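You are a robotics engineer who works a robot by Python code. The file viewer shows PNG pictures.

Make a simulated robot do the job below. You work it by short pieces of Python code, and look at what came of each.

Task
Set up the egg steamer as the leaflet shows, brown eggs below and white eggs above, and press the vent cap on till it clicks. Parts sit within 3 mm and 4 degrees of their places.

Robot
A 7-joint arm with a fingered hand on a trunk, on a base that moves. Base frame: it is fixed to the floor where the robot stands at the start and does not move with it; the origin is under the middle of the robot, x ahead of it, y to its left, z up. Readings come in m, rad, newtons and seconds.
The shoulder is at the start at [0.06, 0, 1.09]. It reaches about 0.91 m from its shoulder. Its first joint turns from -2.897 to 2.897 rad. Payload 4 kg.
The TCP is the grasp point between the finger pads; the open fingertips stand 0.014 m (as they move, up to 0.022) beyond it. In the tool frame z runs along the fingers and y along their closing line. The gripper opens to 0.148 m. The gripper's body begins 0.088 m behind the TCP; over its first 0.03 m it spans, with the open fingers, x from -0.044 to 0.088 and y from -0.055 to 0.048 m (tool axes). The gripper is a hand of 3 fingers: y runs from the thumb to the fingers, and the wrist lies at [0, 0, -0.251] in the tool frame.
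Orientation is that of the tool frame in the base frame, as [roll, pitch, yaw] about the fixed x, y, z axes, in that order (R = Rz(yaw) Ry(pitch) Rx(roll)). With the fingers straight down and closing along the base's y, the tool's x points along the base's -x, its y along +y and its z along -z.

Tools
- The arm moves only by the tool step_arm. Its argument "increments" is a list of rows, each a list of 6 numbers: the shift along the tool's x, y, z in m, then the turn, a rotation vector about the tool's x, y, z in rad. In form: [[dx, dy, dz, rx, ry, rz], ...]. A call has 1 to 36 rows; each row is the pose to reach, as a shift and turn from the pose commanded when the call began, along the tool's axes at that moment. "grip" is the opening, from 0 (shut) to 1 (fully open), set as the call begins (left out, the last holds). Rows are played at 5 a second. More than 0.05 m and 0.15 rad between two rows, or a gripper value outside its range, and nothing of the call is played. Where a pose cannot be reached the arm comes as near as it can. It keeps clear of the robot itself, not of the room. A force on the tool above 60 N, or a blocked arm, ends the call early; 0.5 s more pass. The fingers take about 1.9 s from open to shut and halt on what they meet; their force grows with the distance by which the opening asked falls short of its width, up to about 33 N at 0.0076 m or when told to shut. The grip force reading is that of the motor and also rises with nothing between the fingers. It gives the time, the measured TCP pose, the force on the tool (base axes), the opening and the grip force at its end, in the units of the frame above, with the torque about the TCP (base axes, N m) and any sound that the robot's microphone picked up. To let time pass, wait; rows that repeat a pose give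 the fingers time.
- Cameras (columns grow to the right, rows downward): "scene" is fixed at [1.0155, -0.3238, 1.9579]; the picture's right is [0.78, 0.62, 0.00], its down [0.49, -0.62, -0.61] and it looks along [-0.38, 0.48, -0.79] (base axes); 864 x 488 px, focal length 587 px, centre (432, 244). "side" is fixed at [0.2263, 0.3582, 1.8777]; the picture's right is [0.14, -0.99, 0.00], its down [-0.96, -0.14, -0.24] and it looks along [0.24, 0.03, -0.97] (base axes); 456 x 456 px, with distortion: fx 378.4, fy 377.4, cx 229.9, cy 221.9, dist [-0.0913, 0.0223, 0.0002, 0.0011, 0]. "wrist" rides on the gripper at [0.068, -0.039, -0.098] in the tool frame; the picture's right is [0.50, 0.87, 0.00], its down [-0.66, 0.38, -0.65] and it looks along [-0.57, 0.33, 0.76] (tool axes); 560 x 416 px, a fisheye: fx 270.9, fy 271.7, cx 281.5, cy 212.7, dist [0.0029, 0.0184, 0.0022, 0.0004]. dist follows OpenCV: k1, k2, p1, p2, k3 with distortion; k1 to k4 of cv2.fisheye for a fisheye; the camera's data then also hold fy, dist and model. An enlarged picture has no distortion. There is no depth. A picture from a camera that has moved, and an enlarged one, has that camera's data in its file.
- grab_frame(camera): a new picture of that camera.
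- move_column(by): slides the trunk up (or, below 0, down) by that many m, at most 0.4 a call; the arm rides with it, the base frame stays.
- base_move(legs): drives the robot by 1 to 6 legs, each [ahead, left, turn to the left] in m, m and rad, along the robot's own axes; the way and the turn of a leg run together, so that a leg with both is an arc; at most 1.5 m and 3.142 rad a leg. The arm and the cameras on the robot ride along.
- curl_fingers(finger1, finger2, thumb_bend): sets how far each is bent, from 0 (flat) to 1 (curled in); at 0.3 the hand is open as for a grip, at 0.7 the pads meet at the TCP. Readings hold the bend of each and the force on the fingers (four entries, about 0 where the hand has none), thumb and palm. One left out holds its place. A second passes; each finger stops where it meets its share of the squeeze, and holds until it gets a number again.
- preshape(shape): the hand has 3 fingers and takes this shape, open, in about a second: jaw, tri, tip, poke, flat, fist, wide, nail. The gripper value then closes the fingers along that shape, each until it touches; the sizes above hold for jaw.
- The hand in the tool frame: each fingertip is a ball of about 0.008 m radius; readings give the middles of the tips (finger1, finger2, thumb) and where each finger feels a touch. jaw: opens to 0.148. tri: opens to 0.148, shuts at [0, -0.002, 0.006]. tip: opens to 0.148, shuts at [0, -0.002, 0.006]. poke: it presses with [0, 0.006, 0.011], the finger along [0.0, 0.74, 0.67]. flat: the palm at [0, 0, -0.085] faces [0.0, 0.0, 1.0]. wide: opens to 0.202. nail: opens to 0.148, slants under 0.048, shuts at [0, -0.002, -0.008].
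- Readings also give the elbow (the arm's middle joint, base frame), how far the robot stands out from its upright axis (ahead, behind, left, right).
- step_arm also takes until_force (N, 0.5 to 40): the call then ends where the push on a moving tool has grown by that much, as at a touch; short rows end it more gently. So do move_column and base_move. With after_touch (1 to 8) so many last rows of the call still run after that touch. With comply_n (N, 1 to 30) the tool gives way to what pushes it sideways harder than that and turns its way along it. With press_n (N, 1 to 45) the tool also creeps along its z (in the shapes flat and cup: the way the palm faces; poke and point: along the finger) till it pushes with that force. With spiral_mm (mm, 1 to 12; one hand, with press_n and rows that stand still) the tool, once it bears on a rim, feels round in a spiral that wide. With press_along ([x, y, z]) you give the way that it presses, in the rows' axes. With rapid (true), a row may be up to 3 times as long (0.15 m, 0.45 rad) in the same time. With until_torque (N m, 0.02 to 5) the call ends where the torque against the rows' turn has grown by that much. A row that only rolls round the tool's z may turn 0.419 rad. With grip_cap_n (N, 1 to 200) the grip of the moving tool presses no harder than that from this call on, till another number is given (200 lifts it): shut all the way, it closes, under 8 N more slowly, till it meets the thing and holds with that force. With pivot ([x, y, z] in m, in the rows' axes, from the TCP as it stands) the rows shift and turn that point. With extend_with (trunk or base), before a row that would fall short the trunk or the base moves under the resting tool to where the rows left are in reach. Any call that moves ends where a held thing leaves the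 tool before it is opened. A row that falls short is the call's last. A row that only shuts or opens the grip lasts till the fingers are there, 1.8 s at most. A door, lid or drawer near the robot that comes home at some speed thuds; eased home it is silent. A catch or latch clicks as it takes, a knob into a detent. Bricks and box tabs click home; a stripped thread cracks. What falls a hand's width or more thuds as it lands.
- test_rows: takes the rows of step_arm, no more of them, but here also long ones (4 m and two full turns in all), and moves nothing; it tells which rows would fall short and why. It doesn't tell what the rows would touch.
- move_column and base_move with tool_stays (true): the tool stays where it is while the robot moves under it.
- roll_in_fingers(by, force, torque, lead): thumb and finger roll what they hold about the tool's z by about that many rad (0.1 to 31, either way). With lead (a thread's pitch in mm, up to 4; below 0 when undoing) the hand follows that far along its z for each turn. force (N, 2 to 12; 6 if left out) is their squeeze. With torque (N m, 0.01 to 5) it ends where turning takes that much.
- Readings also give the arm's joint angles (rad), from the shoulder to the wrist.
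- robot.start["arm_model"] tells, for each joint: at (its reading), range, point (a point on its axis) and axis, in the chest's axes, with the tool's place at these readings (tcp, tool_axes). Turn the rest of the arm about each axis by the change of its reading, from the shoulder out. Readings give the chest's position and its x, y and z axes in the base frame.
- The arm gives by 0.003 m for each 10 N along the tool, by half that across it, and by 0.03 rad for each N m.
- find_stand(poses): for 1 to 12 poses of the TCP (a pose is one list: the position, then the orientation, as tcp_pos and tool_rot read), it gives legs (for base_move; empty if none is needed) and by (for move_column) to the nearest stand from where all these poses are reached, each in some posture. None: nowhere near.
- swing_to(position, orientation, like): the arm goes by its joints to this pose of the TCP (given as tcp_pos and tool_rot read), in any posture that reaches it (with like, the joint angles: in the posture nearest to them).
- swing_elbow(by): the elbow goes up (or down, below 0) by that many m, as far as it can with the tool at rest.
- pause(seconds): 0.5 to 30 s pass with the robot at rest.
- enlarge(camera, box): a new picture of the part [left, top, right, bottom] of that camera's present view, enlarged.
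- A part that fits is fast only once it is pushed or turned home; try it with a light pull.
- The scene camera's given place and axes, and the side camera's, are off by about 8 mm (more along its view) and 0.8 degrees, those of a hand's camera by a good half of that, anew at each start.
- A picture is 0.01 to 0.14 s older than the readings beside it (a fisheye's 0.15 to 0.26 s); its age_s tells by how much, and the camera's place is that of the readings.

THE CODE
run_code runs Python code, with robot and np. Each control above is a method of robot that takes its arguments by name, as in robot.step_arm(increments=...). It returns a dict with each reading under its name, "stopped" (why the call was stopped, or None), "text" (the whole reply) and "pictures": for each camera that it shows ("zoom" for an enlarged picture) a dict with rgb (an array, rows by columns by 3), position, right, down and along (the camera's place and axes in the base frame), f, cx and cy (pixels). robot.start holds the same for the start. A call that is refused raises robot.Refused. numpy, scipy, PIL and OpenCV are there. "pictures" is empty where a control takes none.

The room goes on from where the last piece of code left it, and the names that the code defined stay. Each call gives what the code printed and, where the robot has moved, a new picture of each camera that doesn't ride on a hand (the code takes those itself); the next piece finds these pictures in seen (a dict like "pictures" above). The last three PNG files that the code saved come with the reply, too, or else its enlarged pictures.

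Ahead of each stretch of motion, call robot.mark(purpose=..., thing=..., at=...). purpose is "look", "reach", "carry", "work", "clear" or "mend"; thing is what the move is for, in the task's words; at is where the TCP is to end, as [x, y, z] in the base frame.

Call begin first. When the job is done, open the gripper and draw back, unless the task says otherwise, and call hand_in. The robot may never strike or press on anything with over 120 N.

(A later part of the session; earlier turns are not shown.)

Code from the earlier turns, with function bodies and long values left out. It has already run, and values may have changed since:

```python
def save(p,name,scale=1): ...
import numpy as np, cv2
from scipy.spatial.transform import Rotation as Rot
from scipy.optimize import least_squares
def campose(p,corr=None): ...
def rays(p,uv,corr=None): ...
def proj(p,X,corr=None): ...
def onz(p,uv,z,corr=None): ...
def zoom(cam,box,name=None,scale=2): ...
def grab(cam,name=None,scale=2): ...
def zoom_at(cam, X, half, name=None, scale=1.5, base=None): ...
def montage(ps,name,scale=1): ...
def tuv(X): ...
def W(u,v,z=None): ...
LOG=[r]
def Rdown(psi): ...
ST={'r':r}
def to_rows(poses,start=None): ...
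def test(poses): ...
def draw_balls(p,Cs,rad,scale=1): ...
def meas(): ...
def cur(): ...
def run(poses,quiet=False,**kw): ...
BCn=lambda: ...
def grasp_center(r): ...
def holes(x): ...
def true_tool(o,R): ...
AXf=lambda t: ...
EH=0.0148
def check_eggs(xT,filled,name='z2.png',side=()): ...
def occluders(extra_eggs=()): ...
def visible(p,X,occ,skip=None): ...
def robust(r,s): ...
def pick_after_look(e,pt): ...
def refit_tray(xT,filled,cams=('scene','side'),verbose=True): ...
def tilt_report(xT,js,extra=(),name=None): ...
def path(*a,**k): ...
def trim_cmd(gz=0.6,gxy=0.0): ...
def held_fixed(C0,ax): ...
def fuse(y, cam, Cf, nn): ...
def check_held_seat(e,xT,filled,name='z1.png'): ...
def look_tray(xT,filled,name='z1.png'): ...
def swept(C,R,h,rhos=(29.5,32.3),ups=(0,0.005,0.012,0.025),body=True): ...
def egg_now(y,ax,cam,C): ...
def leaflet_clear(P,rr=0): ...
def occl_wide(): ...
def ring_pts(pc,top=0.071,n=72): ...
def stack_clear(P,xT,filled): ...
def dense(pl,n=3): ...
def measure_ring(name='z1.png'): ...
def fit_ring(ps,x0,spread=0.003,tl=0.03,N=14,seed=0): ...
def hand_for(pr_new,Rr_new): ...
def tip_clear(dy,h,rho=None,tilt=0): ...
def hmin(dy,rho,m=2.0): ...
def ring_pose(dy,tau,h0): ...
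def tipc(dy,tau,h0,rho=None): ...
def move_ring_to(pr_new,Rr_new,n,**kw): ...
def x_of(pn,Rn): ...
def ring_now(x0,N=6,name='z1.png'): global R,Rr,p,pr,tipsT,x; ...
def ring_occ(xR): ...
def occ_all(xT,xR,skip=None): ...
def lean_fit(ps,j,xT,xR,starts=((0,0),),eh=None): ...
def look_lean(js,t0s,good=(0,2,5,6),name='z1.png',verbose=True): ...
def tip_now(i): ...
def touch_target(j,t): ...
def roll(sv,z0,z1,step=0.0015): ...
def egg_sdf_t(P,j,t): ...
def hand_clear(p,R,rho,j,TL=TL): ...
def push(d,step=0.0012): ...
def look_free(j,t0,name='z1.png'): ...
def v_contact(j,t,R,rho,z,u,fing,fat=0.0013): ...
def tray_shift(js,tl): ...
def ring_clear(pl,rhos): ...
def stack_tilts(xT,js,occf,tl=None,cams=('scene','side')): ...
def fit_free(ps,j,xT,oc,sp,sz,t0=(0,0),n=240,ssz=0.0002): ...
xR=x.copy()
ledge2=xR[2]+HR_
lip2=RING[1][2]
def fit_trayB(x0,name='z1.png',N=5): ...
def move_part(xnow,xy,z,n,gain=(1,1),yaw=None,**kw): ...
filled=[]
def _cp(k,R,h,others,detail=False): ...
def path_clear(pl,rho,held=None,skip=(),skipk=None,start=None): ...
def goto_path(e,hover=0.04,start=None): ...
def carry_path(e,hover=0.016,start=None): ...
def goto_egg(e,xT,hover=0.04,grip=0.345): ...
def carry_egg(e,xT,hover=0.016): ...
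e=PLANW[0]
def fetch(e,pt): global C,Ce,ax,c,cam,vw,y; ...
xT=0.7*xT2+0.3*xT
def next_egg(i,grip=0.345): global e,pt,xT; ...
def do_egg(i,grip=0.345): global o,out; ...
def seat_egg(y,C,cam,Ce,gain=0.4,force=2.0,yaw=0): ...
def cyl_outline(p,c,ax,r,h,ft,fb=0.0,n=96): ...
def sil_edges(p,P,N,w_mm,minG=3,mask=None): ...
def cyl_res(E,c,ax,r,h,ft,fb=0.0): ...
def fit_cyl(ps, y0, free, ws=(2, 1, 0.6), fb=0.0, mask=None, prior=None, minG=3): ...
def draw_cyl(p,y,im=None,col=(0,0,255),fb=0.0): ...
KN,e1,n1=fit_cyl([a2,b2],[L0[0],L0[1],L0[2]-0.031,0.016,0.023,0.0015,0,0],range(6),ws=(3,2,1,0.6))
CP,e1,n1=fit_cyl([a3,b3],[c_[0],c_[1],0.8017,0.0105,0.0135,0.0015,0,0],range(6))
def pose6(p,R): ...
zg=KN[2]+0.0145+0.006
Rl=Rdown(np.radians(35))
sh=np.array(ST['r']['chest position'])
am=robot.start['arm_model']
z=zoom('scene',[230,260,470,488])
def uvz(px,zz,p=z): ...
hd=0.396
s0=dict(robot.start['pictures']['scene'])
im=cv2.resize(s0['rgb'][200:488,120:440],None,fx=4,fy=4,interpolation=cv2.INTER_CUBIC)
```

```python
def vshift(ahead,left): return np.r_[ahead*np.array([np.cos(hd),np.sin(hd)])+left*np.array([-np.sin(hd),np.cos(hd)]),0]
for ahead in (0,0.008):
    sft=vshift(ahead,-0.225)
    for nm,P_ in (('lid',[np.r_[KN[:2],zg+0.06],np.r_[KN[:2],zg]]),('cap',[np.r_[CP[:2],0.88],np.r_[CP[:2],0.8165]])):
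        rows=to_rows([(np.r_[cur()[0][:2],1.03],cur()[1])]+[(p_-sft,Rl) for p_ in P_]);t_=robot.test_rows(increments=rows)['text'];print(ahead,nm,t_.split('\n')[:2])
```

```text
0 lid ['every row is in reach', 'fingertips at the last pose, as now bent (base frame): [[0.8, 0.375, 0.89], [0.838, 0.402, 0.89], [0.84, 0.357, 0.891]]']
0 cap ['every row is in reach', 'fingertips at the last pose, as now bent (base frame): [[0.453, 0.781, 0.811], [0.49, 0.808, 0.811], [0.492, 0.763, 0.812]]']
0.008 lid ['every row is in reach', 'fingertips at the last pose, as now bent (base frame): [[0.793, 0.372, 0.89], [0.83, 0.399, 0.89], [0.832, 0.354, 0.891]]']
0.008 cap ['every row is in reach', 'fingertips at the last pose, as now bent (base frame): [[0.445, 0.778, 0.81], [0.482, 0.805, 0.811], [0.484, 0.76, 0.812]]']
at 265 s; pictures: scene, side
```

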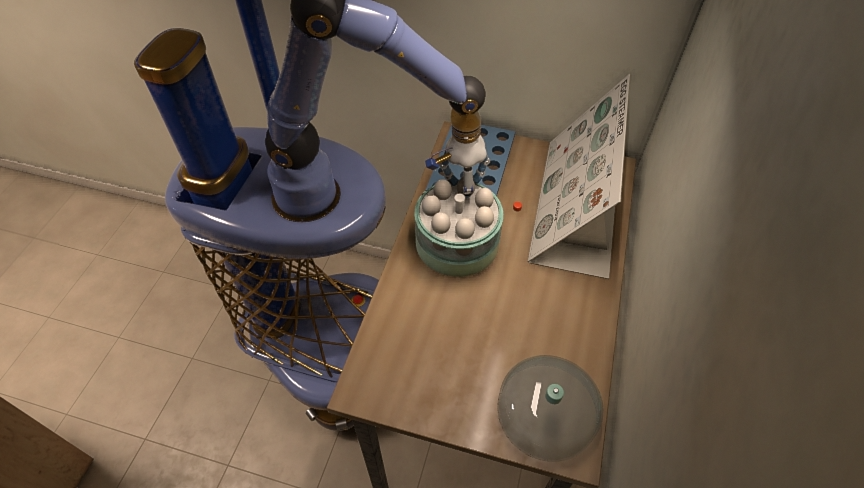

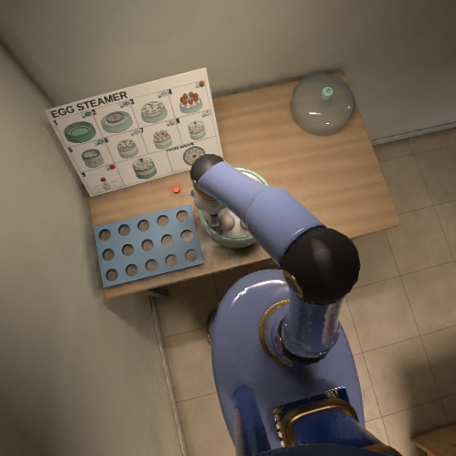

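```python
filled.append(e['hole']);p0,R0=cur()
robot.mark(purpose='clear',thing='white egg',at=[0.66,0.41,1.02])
pl=[(p0,R0)]+path([(np.r_[p0[:2],1.02],None),(np.array([0.66,0.41,1.02]),Rdown(np.radians(40)))],blend=[0.025],vmax=0.042,acc=0.014)
print(path_clear(pl,32.3,skip=(2,)))
r=run(pl,grip=0.33)
def occ_top(j):
    Es_=[holes(xT)[k]+[0,0,EH] for k in range(7) if k!=j];o=occluders(Es_);k=np.array([xT[:3]+[0,0,z] for z in (0.005,0.015,0.025,0.035,0.041)])
    return np.vstack([o[0],k]),np.r_[o[1],[0.011,0.011,0.011,0.0135,0.0135]]
out=check_eggs(xT,filled,name='z1.png')
```

```text
{'ring': 11.4, 'knob': 1.9, 'placed': 2.0, 'carton': 1000.0}
t=268.6 tcp=[0.6601, 0.4093, 1.0218] rot=[3.14, 0.0, -2.438] F=[-0.5, -0.4, 0.3] open=0.0491 gf=0.0 ff=[0.0, 0.1, 0.0, 0.0, 0.0, 0.0] stop=None
   joints allow a turn about the tool's z of: [5.585, -1.92]
   err mm [ 0.1 -0.7  1.8] mrad [1. 1. 5.]
hole 6 tilt [-0.1 -1.6] [ 0.26  0.   -0.66  0.13] [69] 0.046
hole 0 tilt [1.5 0.1] [ 0.27  0.   -0.09  0.11] [73] 0.052
hole 5 tilt [0.8 0.2] [ 0.27 -0.   -0.13  0.11] [74] 0.041
hole 1 tilt [-2.  -2.7] [ 0.27 -0.   -0.55  0.1 ] [50] 0.039
hole 4 tilt [-0.5 -1.7] [ 0.44 -0.01 -0.23  0.11] [75] 0.043
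hole 3 tilt [0.8 0.1] [ 0.37  0.   -0.07  0.13] [74] 0.029
hole 2 tilt [ 0.4 -0.9] [0.35 0.02 0.09 0.13] [75] 0.045
at 269 s; pictures: scene, side, z1.png
```

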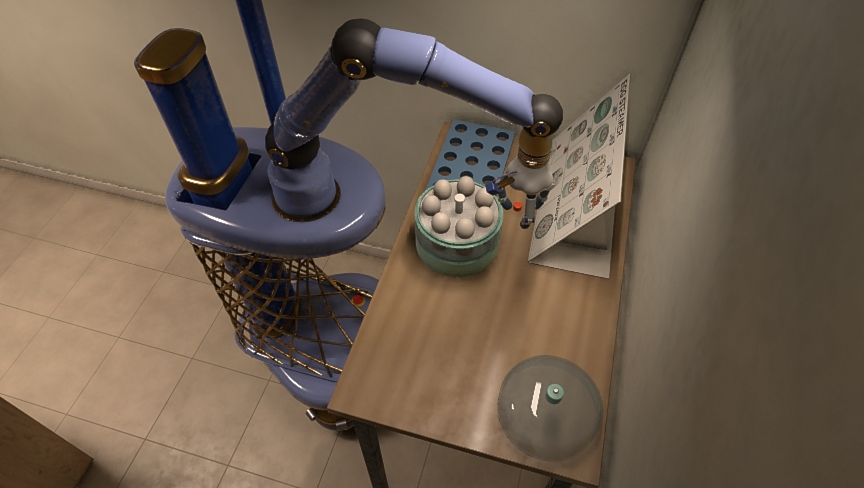

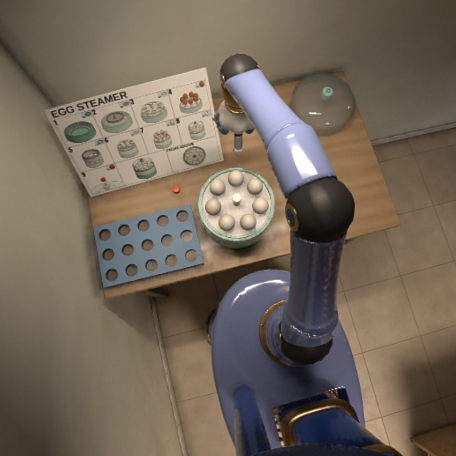

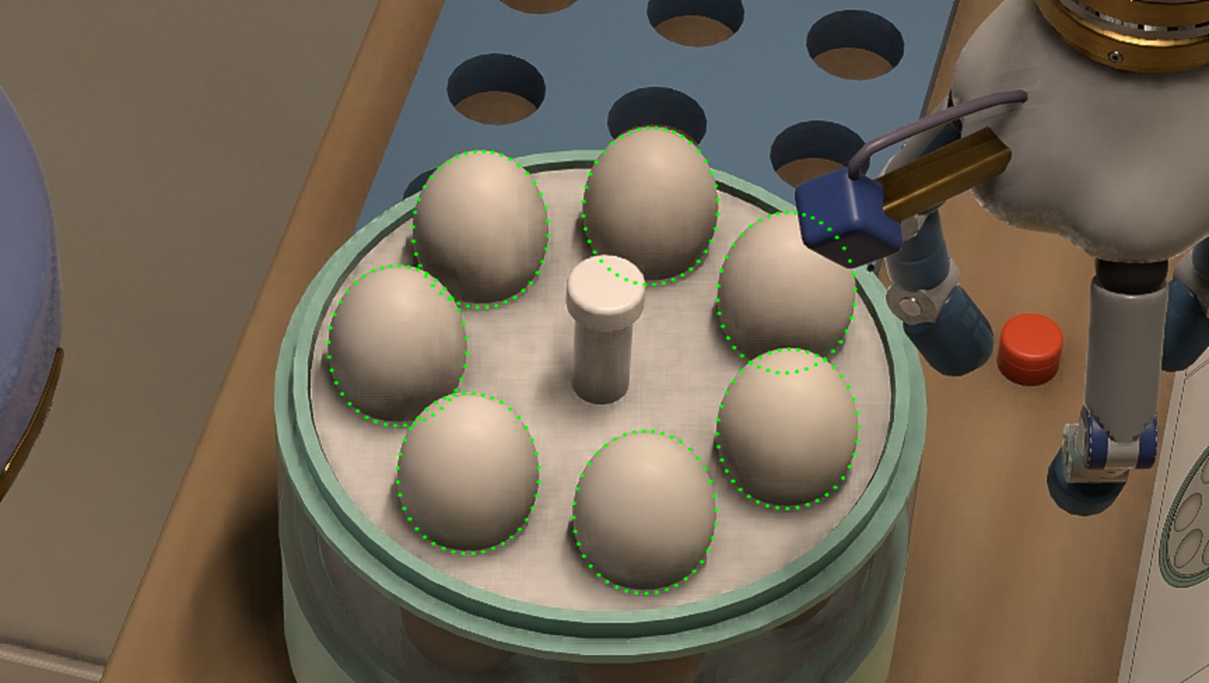

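```python
gl=np.r_[KN[:2],zg]
robot.mark(purpose='reach',thing='lid',at=list(map(float,gl)))
r=robot.base_move(legs=[[0.005,-0.225,0.0]]);ST['r']=r;LOG.append(r);ST['cmd']=meas();print(r['text'])
print(tuv(np.array(r['chest position'])))
y_=stack_tilts(xT,list(range(7)),occ_top)
```

```text
t: 270.7
tcp_pos: [0.7534, 0.2051, 1.0232]
tool_rot: [-3.138, 0.001, -2.444]
wrist_force: [0.5, 0.5, -0.7]
wrist_torque: [0.03, -0.01, 0.01]
opening: 0.0491
grasp_force: 0.0
shape: jaw
bend: [0.57, 0.57, 0.57]
finger forces: [0.0, 0.1, 0.1, 0.0, 0.1, 0.0]
fingertips: [[0.0279, 0.0159, 0.0062], [-0.0281, 0.0158, 0.0052], [0.0006, -0.0326, 0.0055]]
joint angles: [0.168, 0.496, 0.279, 1.508, -0.147, 1.157, -1.733]
elbow: [0.4799, 0.0526, 1.3691]
trunk travel left (down, up): [-0.525, 0.065]
robot x, y, heading: [0.2435, -0.0216, 0.397]
stands out: [0.614, 0.337, 0.341, 0.308]
chest position: [0.2425, -0.0237, 1.0889]
chest axes: [[0.9219, 0.3874, -0.0001], [-0.3874, 0.9219, 0.0004], [0.0003, -0.0003, 1.0]]
[[-0.2619  0.2001  1.0889]]
shift mm/mrad [ 0.18  0.08 -1.13 -1.66  0.15  0.14] 0.058
 egg 0 [2.3 0.9] = 2.5 [7, 82]
 egg 1 [ 0.1 -1.5] = 1.5 [0, 79]
 egg 2 [1.2 0.5] = 1.3 [0, 93]
 egg 3 [ 1.5 -0.2] = 1.5 [0, 109]
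 egg 4 [-0.6 -2. ] = 2.1 [46, 117]
 egg 5 [-0.8 -1.2] = 1.5 [74, 93]
 egg 6 [ 1.6 -1.2] = 2.0 [57, 84]
at 271 s; pictures: scene, side, 786_zoom.png, 787_zoom.png, 788_zoom.png
```

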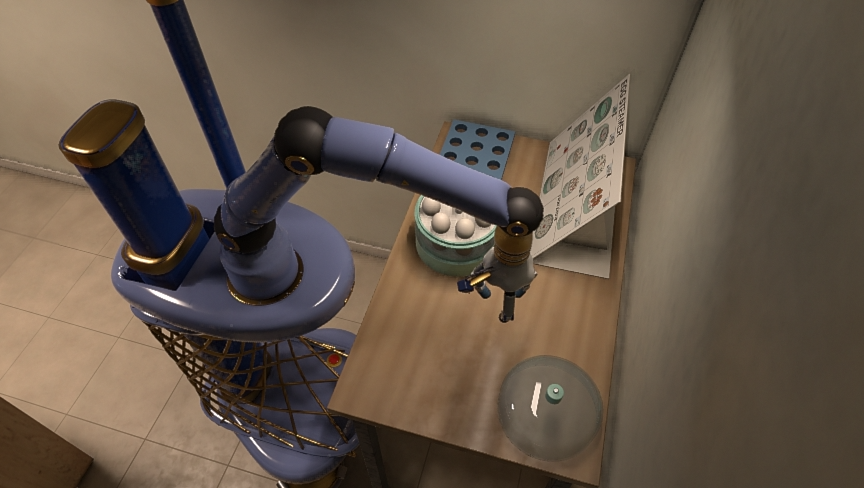

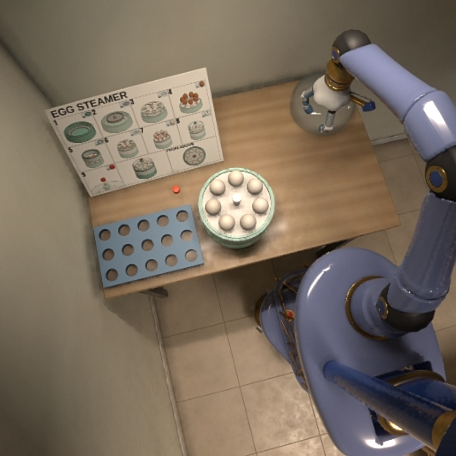

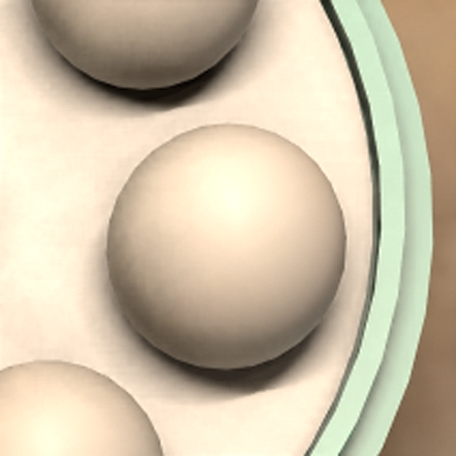

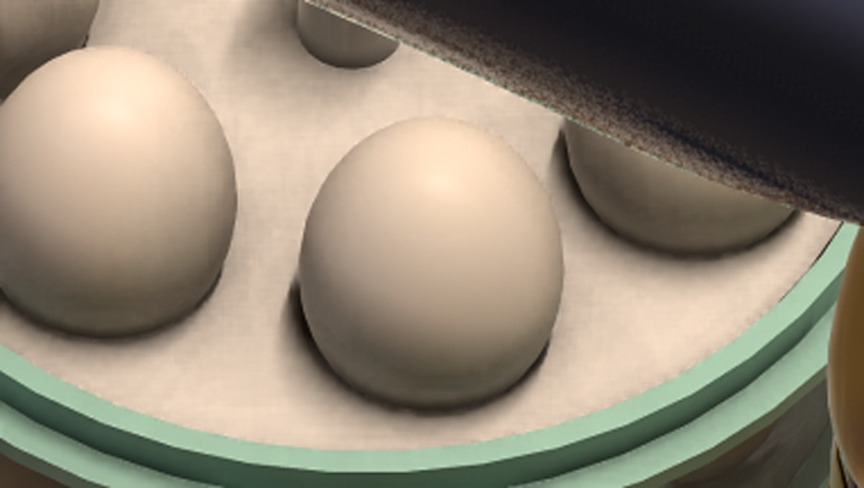

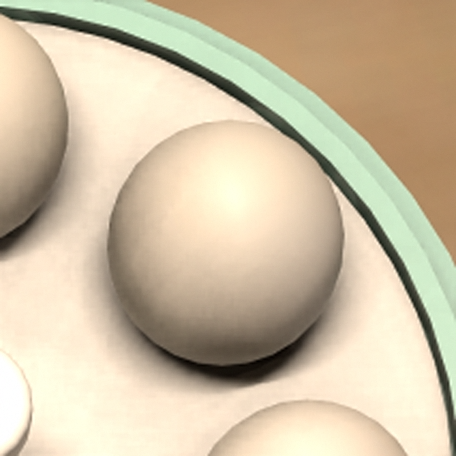

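```python
Rl=Rdown(np.radians(15));zg=KN[2]+0.0135+0.006
gl=np.r_[KN[:2],zg]+Rl@np.array([0.0003,-0.0006,0])
pl=path([(gl+[-0.012,0.003,0.085],Rl),(gl+[0,0,0.035],None)],blend=[0.04],vmax=0.04,acc=0.014)
r=run(pl,grip=0.345)
def wrist_cyl(y0,half,free=(0,1),mask=None,ws=(3,1.5,0.7),**k):
    w=grab('wrist');m=y0[:3]+[0,0,y0[4]/2];u=proj(w,m)[0];h=half/np.linalg.norm(m-campose(w)[0])*w['f']
    q=zoom('wrist',[max(0,u[0]-h),max(0,u[1]-h),min(560,u[0]+h),min(416,u[1]+h)]);oc=occluders()
    yy,e_,n=fit_cyl([q],y0,free,ws=ws,mask=mask or (lambda p,P,N:visible(p,P+0.001*N,oc)),**k);return yy,e_,n,q
yk,e_,n,q=wrist_cyl(KN,0.04,free=(0,1,2));print('knob seen by wrist - map',((yk-KN)[:3]*1000).round(1),e_,n)
pt,Rtt=true_tool(*campose(q));print('tool by cam - meas',((pt-meas()[0])*1000).round(1))
a=zoom_at('scene',KN[:3]+[0,0,0.03],0.06)
montage([draw_cyl(q,yk),draw_balls(a) if False else a['rgb']],'z1.png',1.3)
```

```text
t=272.8 tcp=[0.9102, 0.1701, 0.9259] rot=[3.139, -0.005, -2.879] F=[0.9, 0.7, -1.0] open=0.0504 gf=0.1 ff=[0.0, 0.0, 0.0, 0.0, 0.1, 0.0] stop=None
   joints allow a turn about the tool's z of: [4.712, -1.571]
   err mm [-1.1  0.3 -1.6] mrad [1. 6. 1.]
knob seen by wrist - map [ 0.4  0.3 -0.3] 0.049 [114]
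tool by cam - meas [0.  0.4 0. ]
at 273 s; pictures: scene, side, z1.png
```

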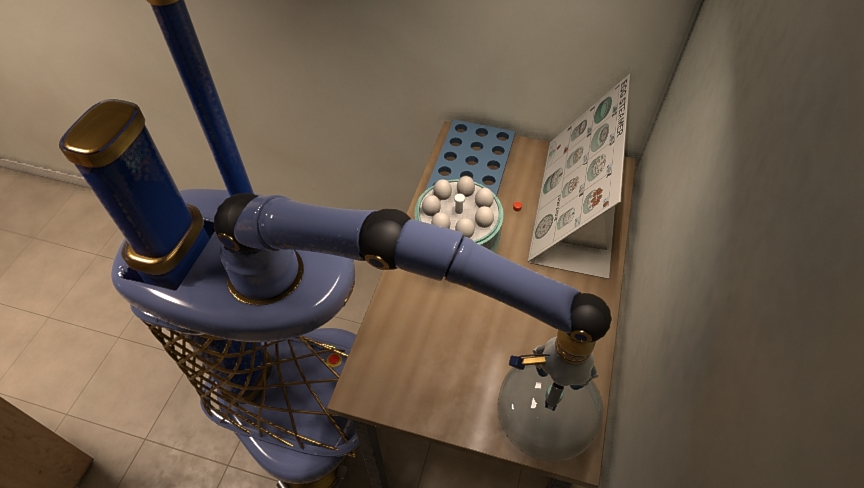

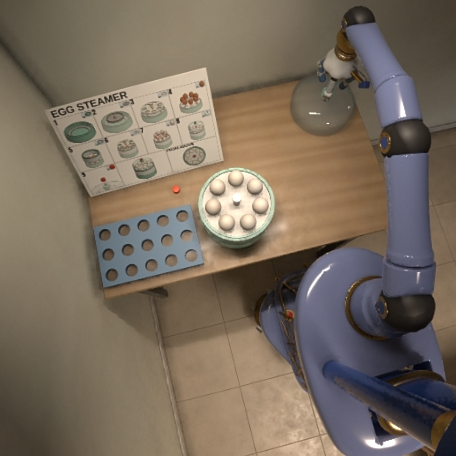

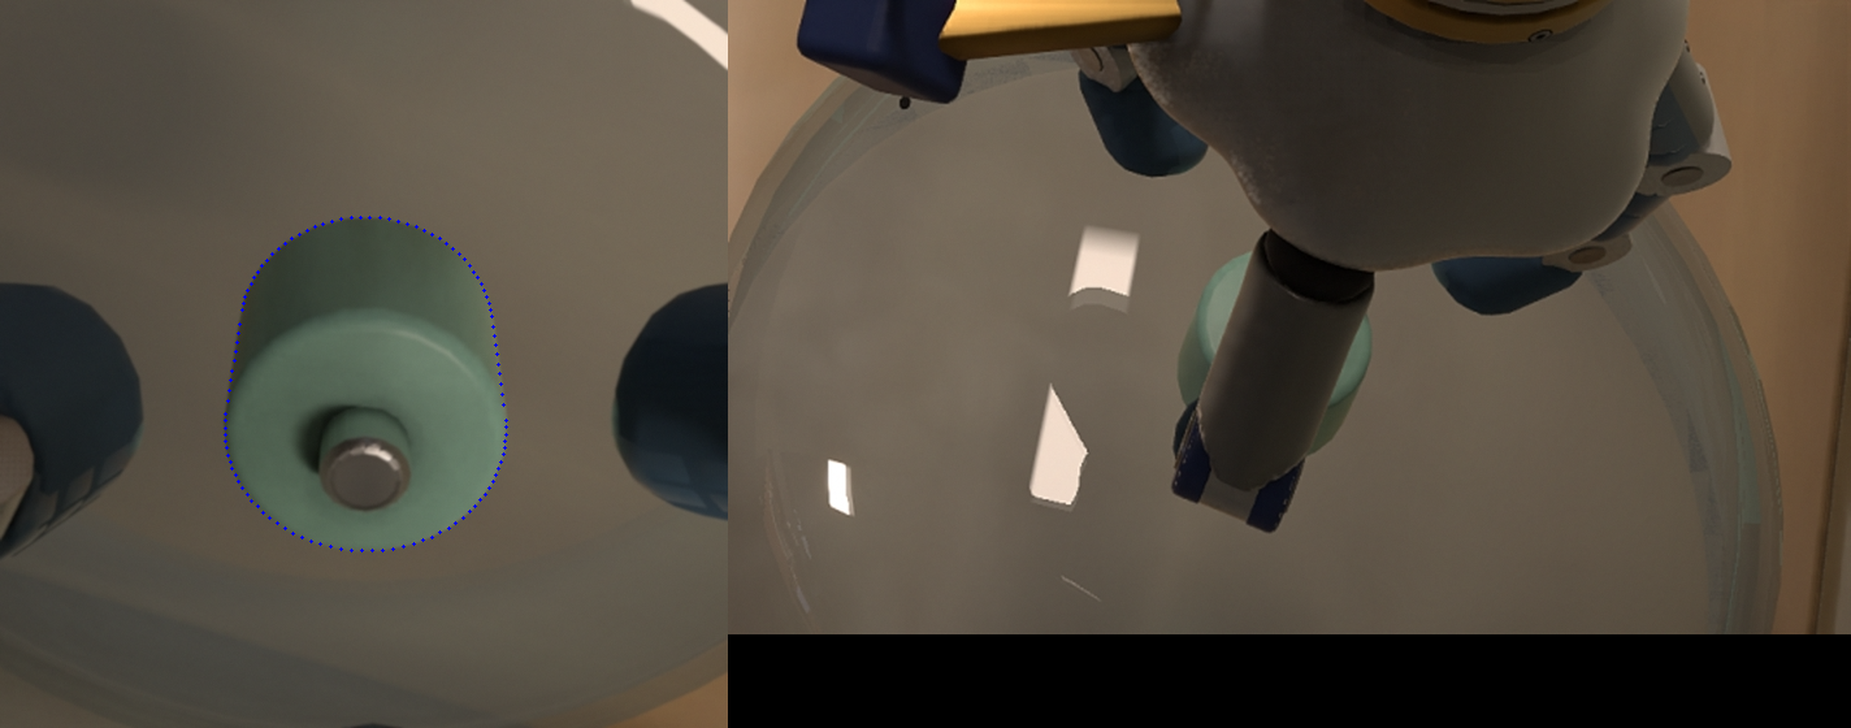

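```python
pa=zoom_at('scene',np.r_[KN[:2],0.825],0.125);pb=zoom_at('side',np.r_[KN[:2],0.83],0.125);oc=occl_wide() if False else occluders()
def lid_mask(p,P,N): return visible(p,P+0.001*N,(oc[0],oc[1]+0.004))
best=None
for h_,f_ in ((0.05,0.02),(0.04,0.01),(0.06,0.04),(0.07,0.05)):
    o=fit_cyl([pa,pb],[KN[0],KN[1],0.8012,0.1013,h_,f_,0,0],(0,1,2,3,4,5),ws=(3,2,1,0.7),mask=lid_mask,prior=[.002,.002,.002,.002,.03,.03,.1,.1],minG=2);print(o[0].round(4),o[1:])
    if best is None or sum(o[2])/(o[1]+.05)>sum(best[2])/(best[1]+.05): best=o
LD=best[0]
montage([draw_cyl(q,LD,col=(255,0,0)) for q in (pa,pb)],'z1.png',1.4)
```

```text
[ 0.9111  0.1704  0.8007  0.1013  0.0288 -0.016   0.      0.    ] (0.1, [85, 92])
[ 0.9111  0.1704  0.8008  0.1013  0.0181 -0.0268  0.      0.    ] (0.101, [84, 88])
[ 0.9111  0.1704  0.801   0.1013  0.0082 -0.0357  0.      0.    ] (0.104, [82, 91])
[ 0.9111  0.1705  0.8008  0.1013  0.0028 -0.0428  0.      0.    ] (0.104, [82, 91])
at 273 s; pictures: z1.png
```

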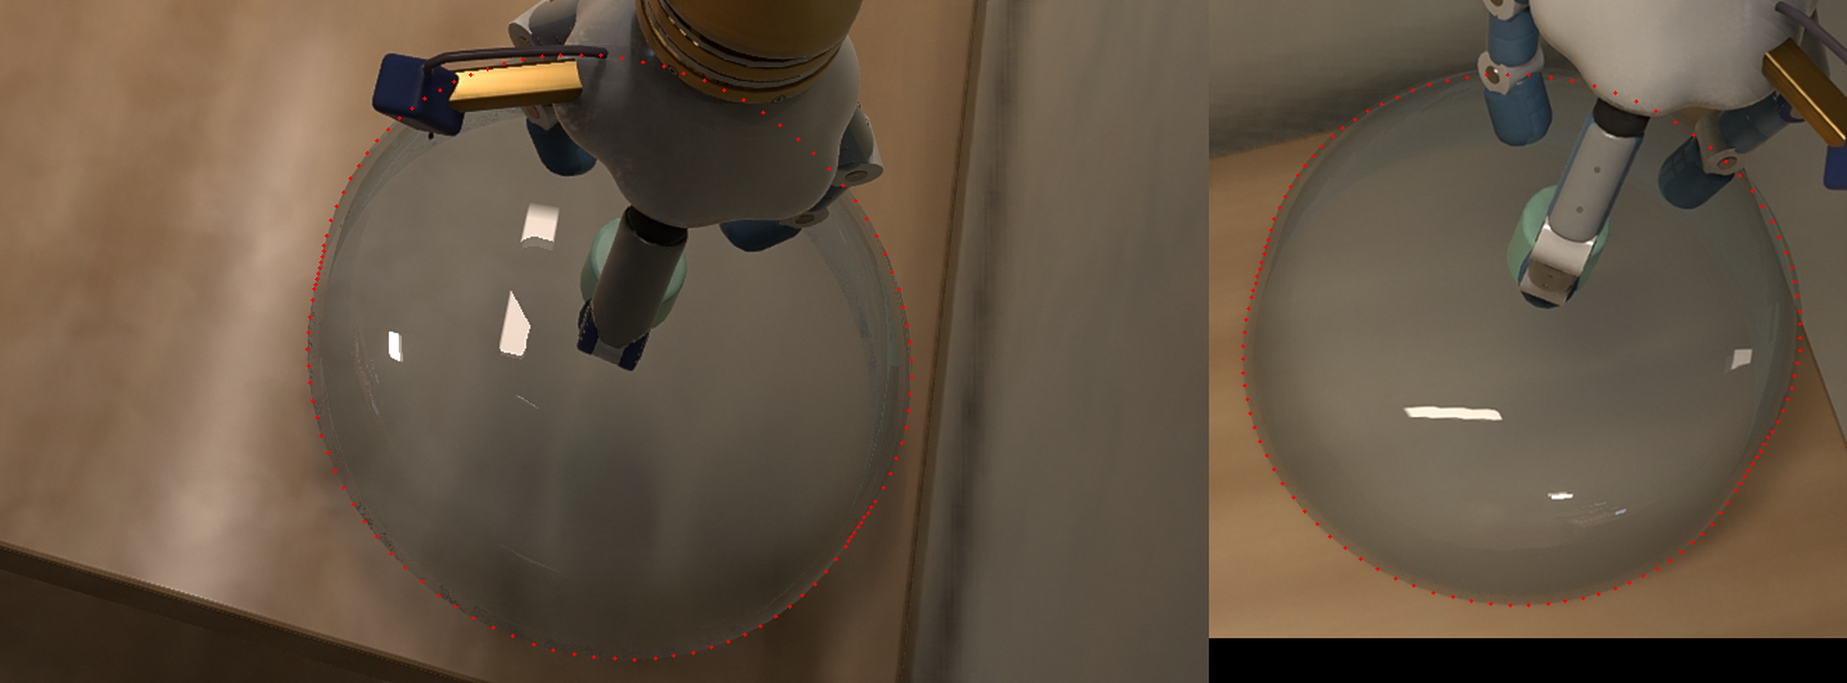

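```python
LD,e_,n=fit_cyl([pa,pb],[0.9112,0.1704,0.8008,0.1013,0.045,0.0,0,0],(0,1,2,4),ws=(2,1,0.7),mask=lid_mask,prior=[.002,.002,.002,.002,.03,.03,.1,.1],minG=2);print(LD.round(4),e_,n)
KZ=KN[2]-LD[2];print(KZ)
p0,R0=cur();d=gl+(yk-KN)[:3]*0.5-(0.6*meas()[0]+0.4*p0)
r=run(path([(p0+np.r_[d[:2],-0.012],None),(p0+d,None)],blend=0.008,vmax=0.015,acc=0.006));assert max(r['finger forces'])<1
print('off',((grasp_center(r)[0]-KN[:3])*1000).round(1))
r=run([cur()],grip=0,grip_cap_n=18);print(r['fingertips'],grasp_center(r))
```

```text
[0.9111 0.1704 0.8009 0.1013 0.0433 0.     0.     0.    ] 0.106 [88, 94]
0.07208117478561937
t=274.3 tcp=[0.9106, 0.1688, 0.8912] rot=[3.139, -0.005, -2.879] F=[0.3, 0.5, -1.0] open=0.0504 gf=0.2 ff=[0.0, 0.1, 0.0, 0.1, 0.0, 0.0] stop=None
   joints allow a turn about the tool's z of: [4.887, -1.571]
   err mm [-1.5 -1.  -2.1] mrad [1. 6. 1.]
off [-0.8 -1.2 12.2]
t=275.8 tcp=[0.9106, 0.1692, 0.8911] rot=[3.139, -0.004, -2.879] F=[0.5, 0.6, 0.3] open=0.0275 gf=13.0 ff=[10.3, 11.5, 0.0, 0.0, 9.9, 0.0] stop=None
   mean force: [0.33, 0.04, 0.53]
   touch: [[0.0132, 0.0073, 0.0063], [-0.0136, 0.0078, 0.0059], [-0.0003, -0.016, 0.0059]]
   joints allow a turn about the tool's z of: [4.887, -1.571]
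   err mm [-1.5 -0.6 -2.2] mrad [1. 5. 1.]
[[0.0183, 0.0106, 0.0062], [-0.0191, 0.0103, 0.0069], [0.0003, -0.0209, 0.005]] (array([0.9107907 , 0.1696263 , 0.88506636]), array([-0.00031896,  0.00034655,  0.00603333]), np.float64(0.021255560263217333))
at 276 s; pictures: scene, side
```

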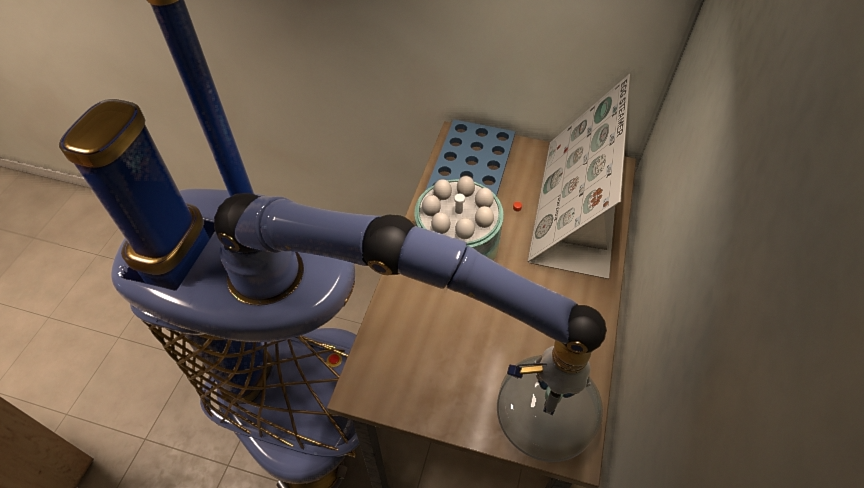

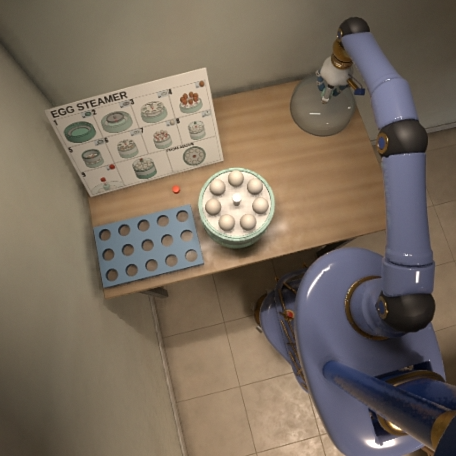

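```python
p0,R0=cur();trim_cmd(0.5,0.0);p0,R0=cur();offL=np.r_[0.0003,0.0005,LD[2]-meas()[0][2]];print(offL)
aimL=0.65*xR[:2]+0.35*BCn()
tgt=np.r_[aimL-offL[:2],0.982-offL[2]]
robot.mark(purpose='carry',thing='lid',at=list(map(float,np.r_[tgt[:2],ledge2-offL[2]])))
pl=path([(p0+[-0.004,0,0.04],None),(np.r_[p0[:2]+0.45*(tgt[:2]-p0[:2]),1.095],None),(np.r_[tgt[:2],1.095],None),(tgt,None)],blend=[0.025,0.06,0.02],vmax=0.036,acc=0.010)
print(len(pl),[(round(float(np.linalg.norm(p_[:2]-xR[:2])),3),round(float(p_[2]+offL[2]),3)) for p_,_ in pl]);test(pl)
```

```text
[ 0.0003     0.0005    -0.0901986]
21 [(0.454, 0.81), (0.451, 0.827), (0.439, 0.851), (0.412, 0.874), (0.384, 0.896), (0.357, 0.918), (0.329, 0.941), (0.302, 0.963), (0.272, 0.983), (0.24, 0.997), (0.205, 1.004), (0.17, 1.005), (0.134, 1.005), (0.099, 1.005), (0.065, 1.005), (0.037, 1.005), (0.015, 1.004), (0.002, 0.996), (0.0, 0.986), (0.0, 0.982), (0.0, 0.982)]
every row is in reach
fingertips at the last pose, as now bent (base frame): [[0.491, 0.392, 1.066], [0.527, 0.403, 1.066], [0.517, 0.367, 1.067]]
at 276 s; pictures: scene, side
```

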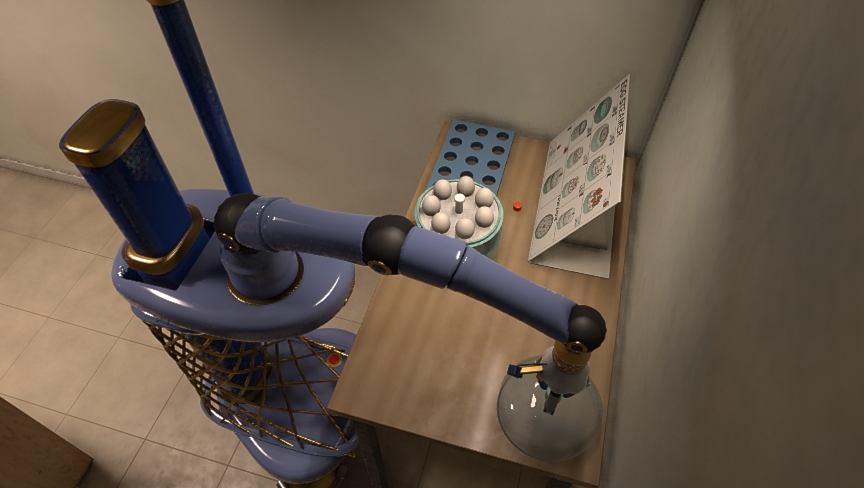

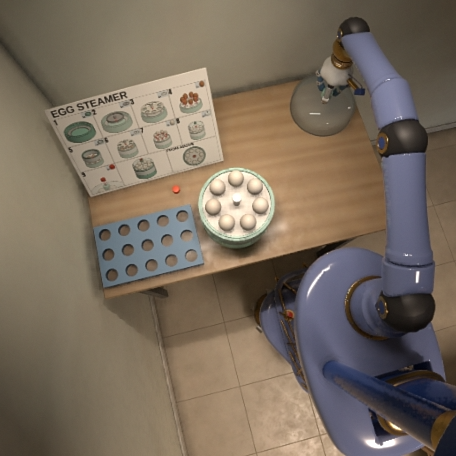

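```python
def knob_in_tool(y0=None):
    p,R=meas();y0=np.r_[p+[0,0,offL[2]+KZ],KN[3:6],0,0] if y0 is None else y0
    yy,e_,n,q=wrist_cyl(y0,0.04,free=(0,1,2,6,7),ws=(2,1,0.6),prior=[.003,.003,.003,1,1,1,.05,.05])
    pt,Rtt=true_tool(*campose(q));print('knob bottom in tool mm',(Rtt.T@(yy[:3]-pt)*1000).round(1),'tilt',np.degrees(yy[6:]).round(1),e_,n);return yy,q
yy0,q0=knob_in_tool()
r=run([(p0+[-0.0003*k,0,z_],R0) for k,z_ in enumerate((0.004,0.011,0.018,0.022))])
yy1,q1=knob_in_tool();montage([draw_cyl(q0,yy0),draw_cyl(q1,yy1)],'z1.png',1.2);print(r['text'].split('joint angles')[0])
```

```text
knob bottom in tool mm [-0.1  0.2 18.4] tilt [ 0.7 -0.5] 0.032 [82]
t=277.0 tcp=[0.9107, 0.1704, 0.9125] rot=[3.139, -0.004, -2.879] F=[0.9, -0.7, -2.3] open=0.0278 gf=18.4 ff=[15.4, 16.4, 0.1, 0.0, 15.7, 0.1] stop=None
   touch: [[0.0134, 0.0075, 0.0064], [-0.0151, 0.0076, 0.0056], [0.0, -0.0168, 0.0055]]
   joints allow a turn about the tool's z of: [4.712, -1.571]
   err mm [-0.5  0.6 -1.7] mrad [1. 5. 1.]
knob bottom in tool mm [ 0.2 -0.5 17.8] tilt [-0.6 -0.1] 0.04 [77]
t: 277.0
tcp_pos: [0.9107, 0.1704, 0.9125]
tool_rot: [3.139, -0.004, -2.879]
wrist_force: [0.9, -0.7, -2.3]
wrist_torque: [0.0, 0.02, -0.03]
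opening: 0.0278
grasp_force: 18.4
shape: jaw
bend: [0.64, 0.63, 0.62]
finger forces: [15.4, 16.4, 0.1, 0.0, 15.7, 0.1]
fingertips: [[0.017, 0.0098, 0.0062], [-0.0191, 0.0103, 0.0069], [-0.0003, -0.0193, 0.0048]]
touch: [[0.0134, 0.0075, 0.0064], [-0.0151, 0.0076, 0.0056], [0.0, -0.0168, 0.0055]]
at 277 s; pictures: scene, side, z1.png
```

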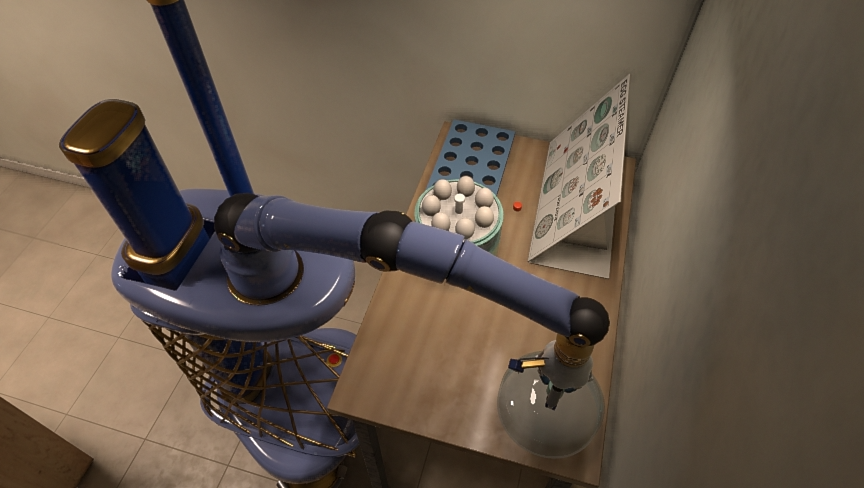

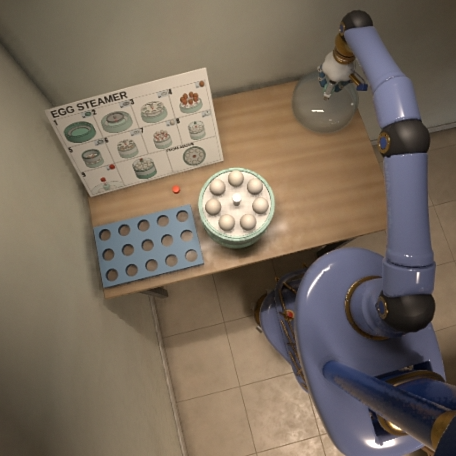

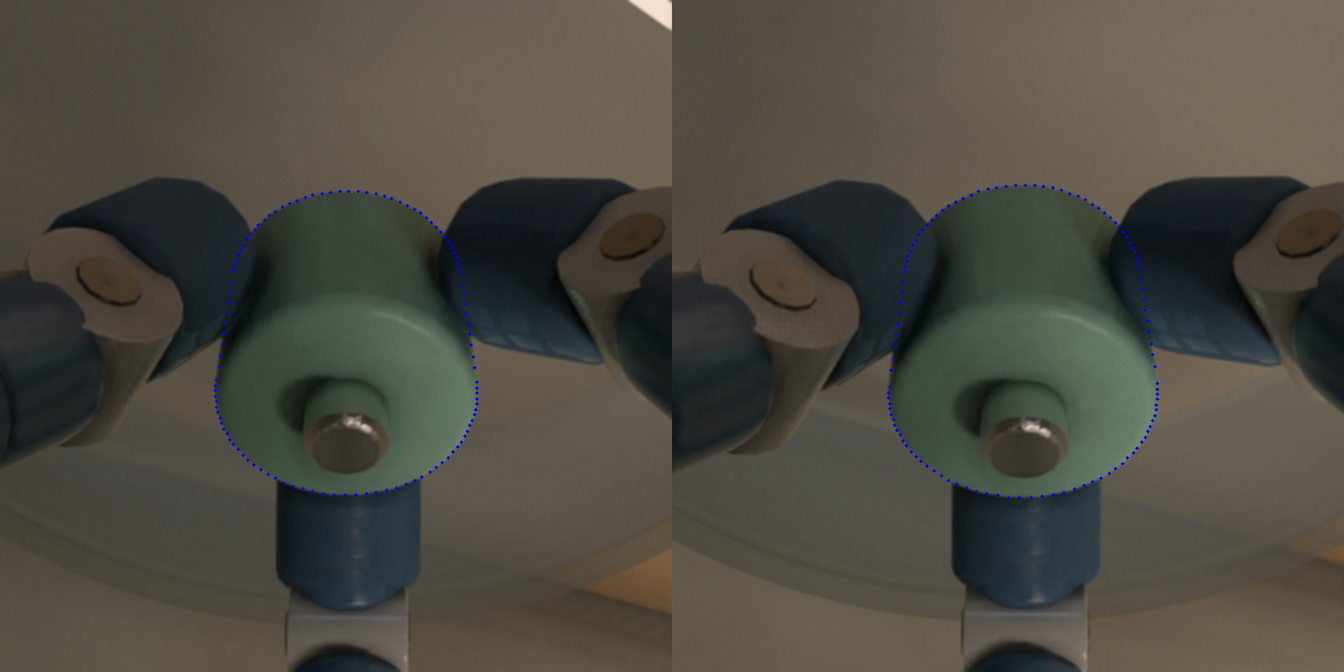

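```python
p0,R0=cur()
pl=path([(np.r_[p0[:2]+0.45*(tgt[:2]-p0[:2]),1.095],None),(np.r_[tgt[:2],1.095],None),(tgt,None)],blend=[0.06,0.02],vmax=0.036,acc=0.010)
r=run(pl)
yy2,q2=knob_in_tool()
def lid_now(y0,name='z1.png',N=6):
    ps=[zoom_at(cm,y0[:3]+[0,0,0.015],0.125) for cm in ('scene','side')];oc=occluders();rng=np.random.default_rng(0);best=None
    mk=lambda p,P,N_:visible(p,P+0.001*N_,(oc[0],oc[1]+0.004))
    for i in range(N):
        ys=y0.copy()
        if i: ys[:3]+=rng.normal(0,0.0012,3);ys[6:]+=rng.normal(0,0.01,2)
        o=fit_cyl(ps,ys,(0,1,2,6,7),ws=(2.2,1.3,0.7),mask=mk,prior=[.01,.01,.01,1,1,1,.05,.05],minG=2)
        if best is None or sum(o[2])/(o[1]+.05)>sum(best[2])/(best[1]+.05): best=o
    yl=best[0];print('lid rim off ring mm',((yl[:2]-xR[:2])*1000).round(1),'over ledge',round((yl[2]-ledge2)*1000,1),'tilt',np.degrees(yl[6:]).round(2),best[1:])
    if name: montage([draw_cyl(q,yl,col=(255,0,0)) for q in ps],name,1.4)
    return yl
y0=np.r_[yy2[:3]-KZ*AXf(yy2[6:]),LD[3:6],yy2[6:]];print('by knob',((y0[:2]-xR[:2])*1000).round(1),round((y0[2]-ledge2)*1000,1))
yL=lid_now(y0)
```

```text
t=281.4 tcp=[0.5104, 0.388, 1.0719] rot=[3.141, -0.001, -2.879] F=[-0.1, -1.0, -1.2] open=0.0278 gf=18.1 ff=[15.9, 16.6, 0.0, 0.1, 14.6, 0.0] stop=None
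   touch: [[0.0134, 0.0082, 0.0055], [-0.0155, 0.0077, 0.0056], [-0.0002, -0.0144, 0.0049]]
   joints allow a turn about the tool's z of: [3.84, -3.142]
   err mm [-2.4  0.7 -0.3] mrad [0. 1. 1.]
knob bottom in tool mm [-0.2 -0.3 17.9] tilt [-0.5 -0.7] 0.035 [77]
by knob [-0.4 -0.2] 60.5
lid rim off ring mm [-1.9 -1.3] over ledge 58.6 tilt [-1.52  0.69] (0.094, [91, 78])
at 281 s; pictures: scene, side, z1.png
```

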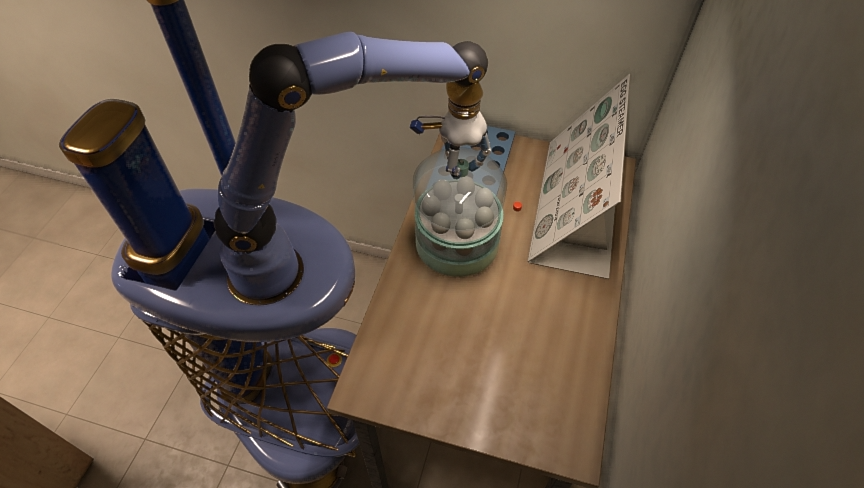

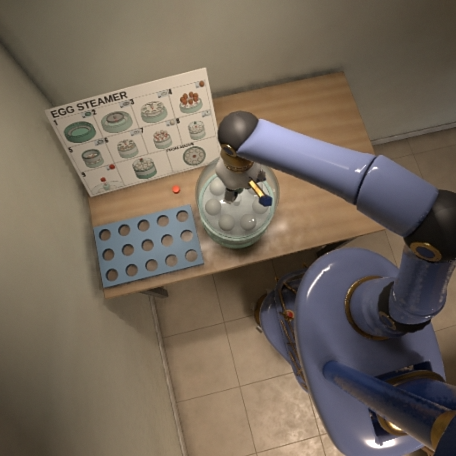

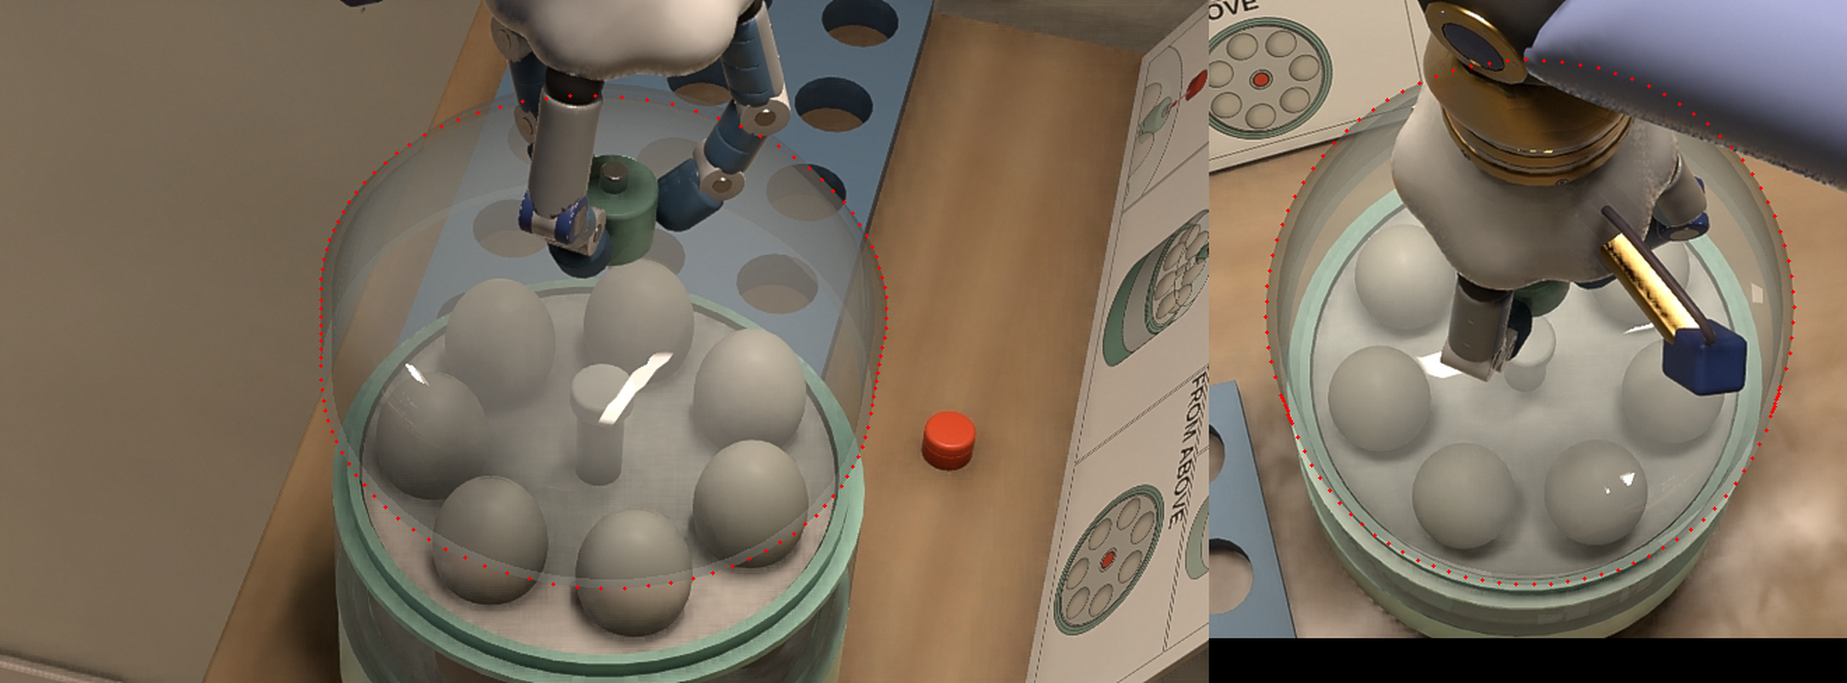

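```python
xl=np.r_[xR[:2]+[-0.0017,-0.0012],ledge2+0.0592,np.radians(-1.3),np.radians(0.3),0]
r=move_part(xl,aimL,lip2+0.004,7,gain=np.array([0.6,1]),until_force=2.5)
def lid_joint(y0,name='z1.png',N=5):
    ps=[zoom_at(cm,y0[:3]+[0,0,0.015],0.125) for cm in ('scene','side')];pk=[zoom_at(cm,y0[:3]+[0,0,KZ+0.012],0.035) for cm in ('scene','side')]
    oc=occluders();rng=np.random.default_rng(0);best=None
    mk=lambda p,P,N_:visible(p,P+0.001*N_,(oc[0],oc[1]+0.004))&(P[:,2]<y0[2]+0.04);mk2=lambda p,P,N_:visible(p,P+0.0015*N_+0.003*(campose(p)[0]-P)/np.linalg.norm(campose(p)[0]-P,axis=1)[:,None],(oc[0],oc[1]-0.0005))
    for i in range(N):
        v=np.r_[y0[:3],y0[6:]];v0=v.copy()
        if i: v[:3]+=rng.normal(0,0.001,3);v[3:]+=rng.normal(0,0.008,2)
        for w_ in (2,1.2,0.6):
            ax=AXf(v[3:]);E=[sil_edges(p,*cyl_outline(p,v[:3],ax,*LD[3:6],n=160),w_,2,mk) for p in ps];K=[sil_edges(p,*cyl_outline(p,v[:3]+KZ*ax,ax,*KN[3:6]),w_,3,mk2) for p in pk]
            def f(v):
                ax=AXf(v[3:]);return np.r_[robust(np.concatenate([cyl_res(e_,v[:3],ax,*LD[3:6]) for e_ in E]+[cyl_res(e_,v[:3]+KZ*ax,ax,*KN[3:6]) for e_ in K]),max(0.15,w_/5)),(v-v0)/[.01,.01,.01,.05,.05]*0.2]
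            s=least_squares(f,v,x_scale=[.001]*3+[.02]*2);v=s.x
        sc=(np.abs(s.fun)<0.15).sum()
        if best is None or sc>best[0]: best=(sc,v,[len(e_[1]) for e_ in E+K],round(float(np.median(np.abs(s.fun))),3))
    v=best[1];yl=np.r_[v[:3],LD[3:6],v[3:]];ykn=np.r_[v[:3]+KZ*AXf(v[3:]),KN[3:6],v[3:]]
    print('lid rim off ring mm',((yl[:2]-xR[:2])*1000).round(1),'over ledge',round((yl[2]-ledge2)*1000,1),'tilt',np.degrees(yl[6:]).round(2),best[0],best[2:])
    if name: montage([draw_cyl(q,ykn,draw_cyl(q,yl,col=(255,0,0))) for q in ps],name,1.4)
    return yl
yL=lid_joint(np.r_[aimL,lip2+0.004,LD[3:6],0,0]);yy3,_=knob_in_tool()
```

```text
t=283.9 tcp=[0.5126, 0.3863, 1.0245] rot=[3.127, 0.01, -2.879] F=[-0.1, -0.6, -2.2] open=0.0273 gf=17.9 ff=[16.1, 17.2, 0.0, 0.0, 14.1, 0.1] stop=None
   touch: [[0.0117, 0.0079, 0.0066], [-0.0159, 0.0077, 0.0061], [0.0, -0.0158, 0.0054]]
   joints allow a turn about the tool's z of: [3.84, -3.142]
   err mm [-0.8 -0.6 -0.6] mrad [-6. -1.  1.]
lid rim off ring mm [-0.9 -0.3] over ledge 9.2 tilt [-1.86 -0.16] 138 ([117, 103, 58, 6], 0.157)
knob bottom in tool mm [-0.3 -0.2 18. ] tilt [ 0.1 -0.9] 0.04 [77]
at 284 s; pictures: scene, side, z1.png
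```

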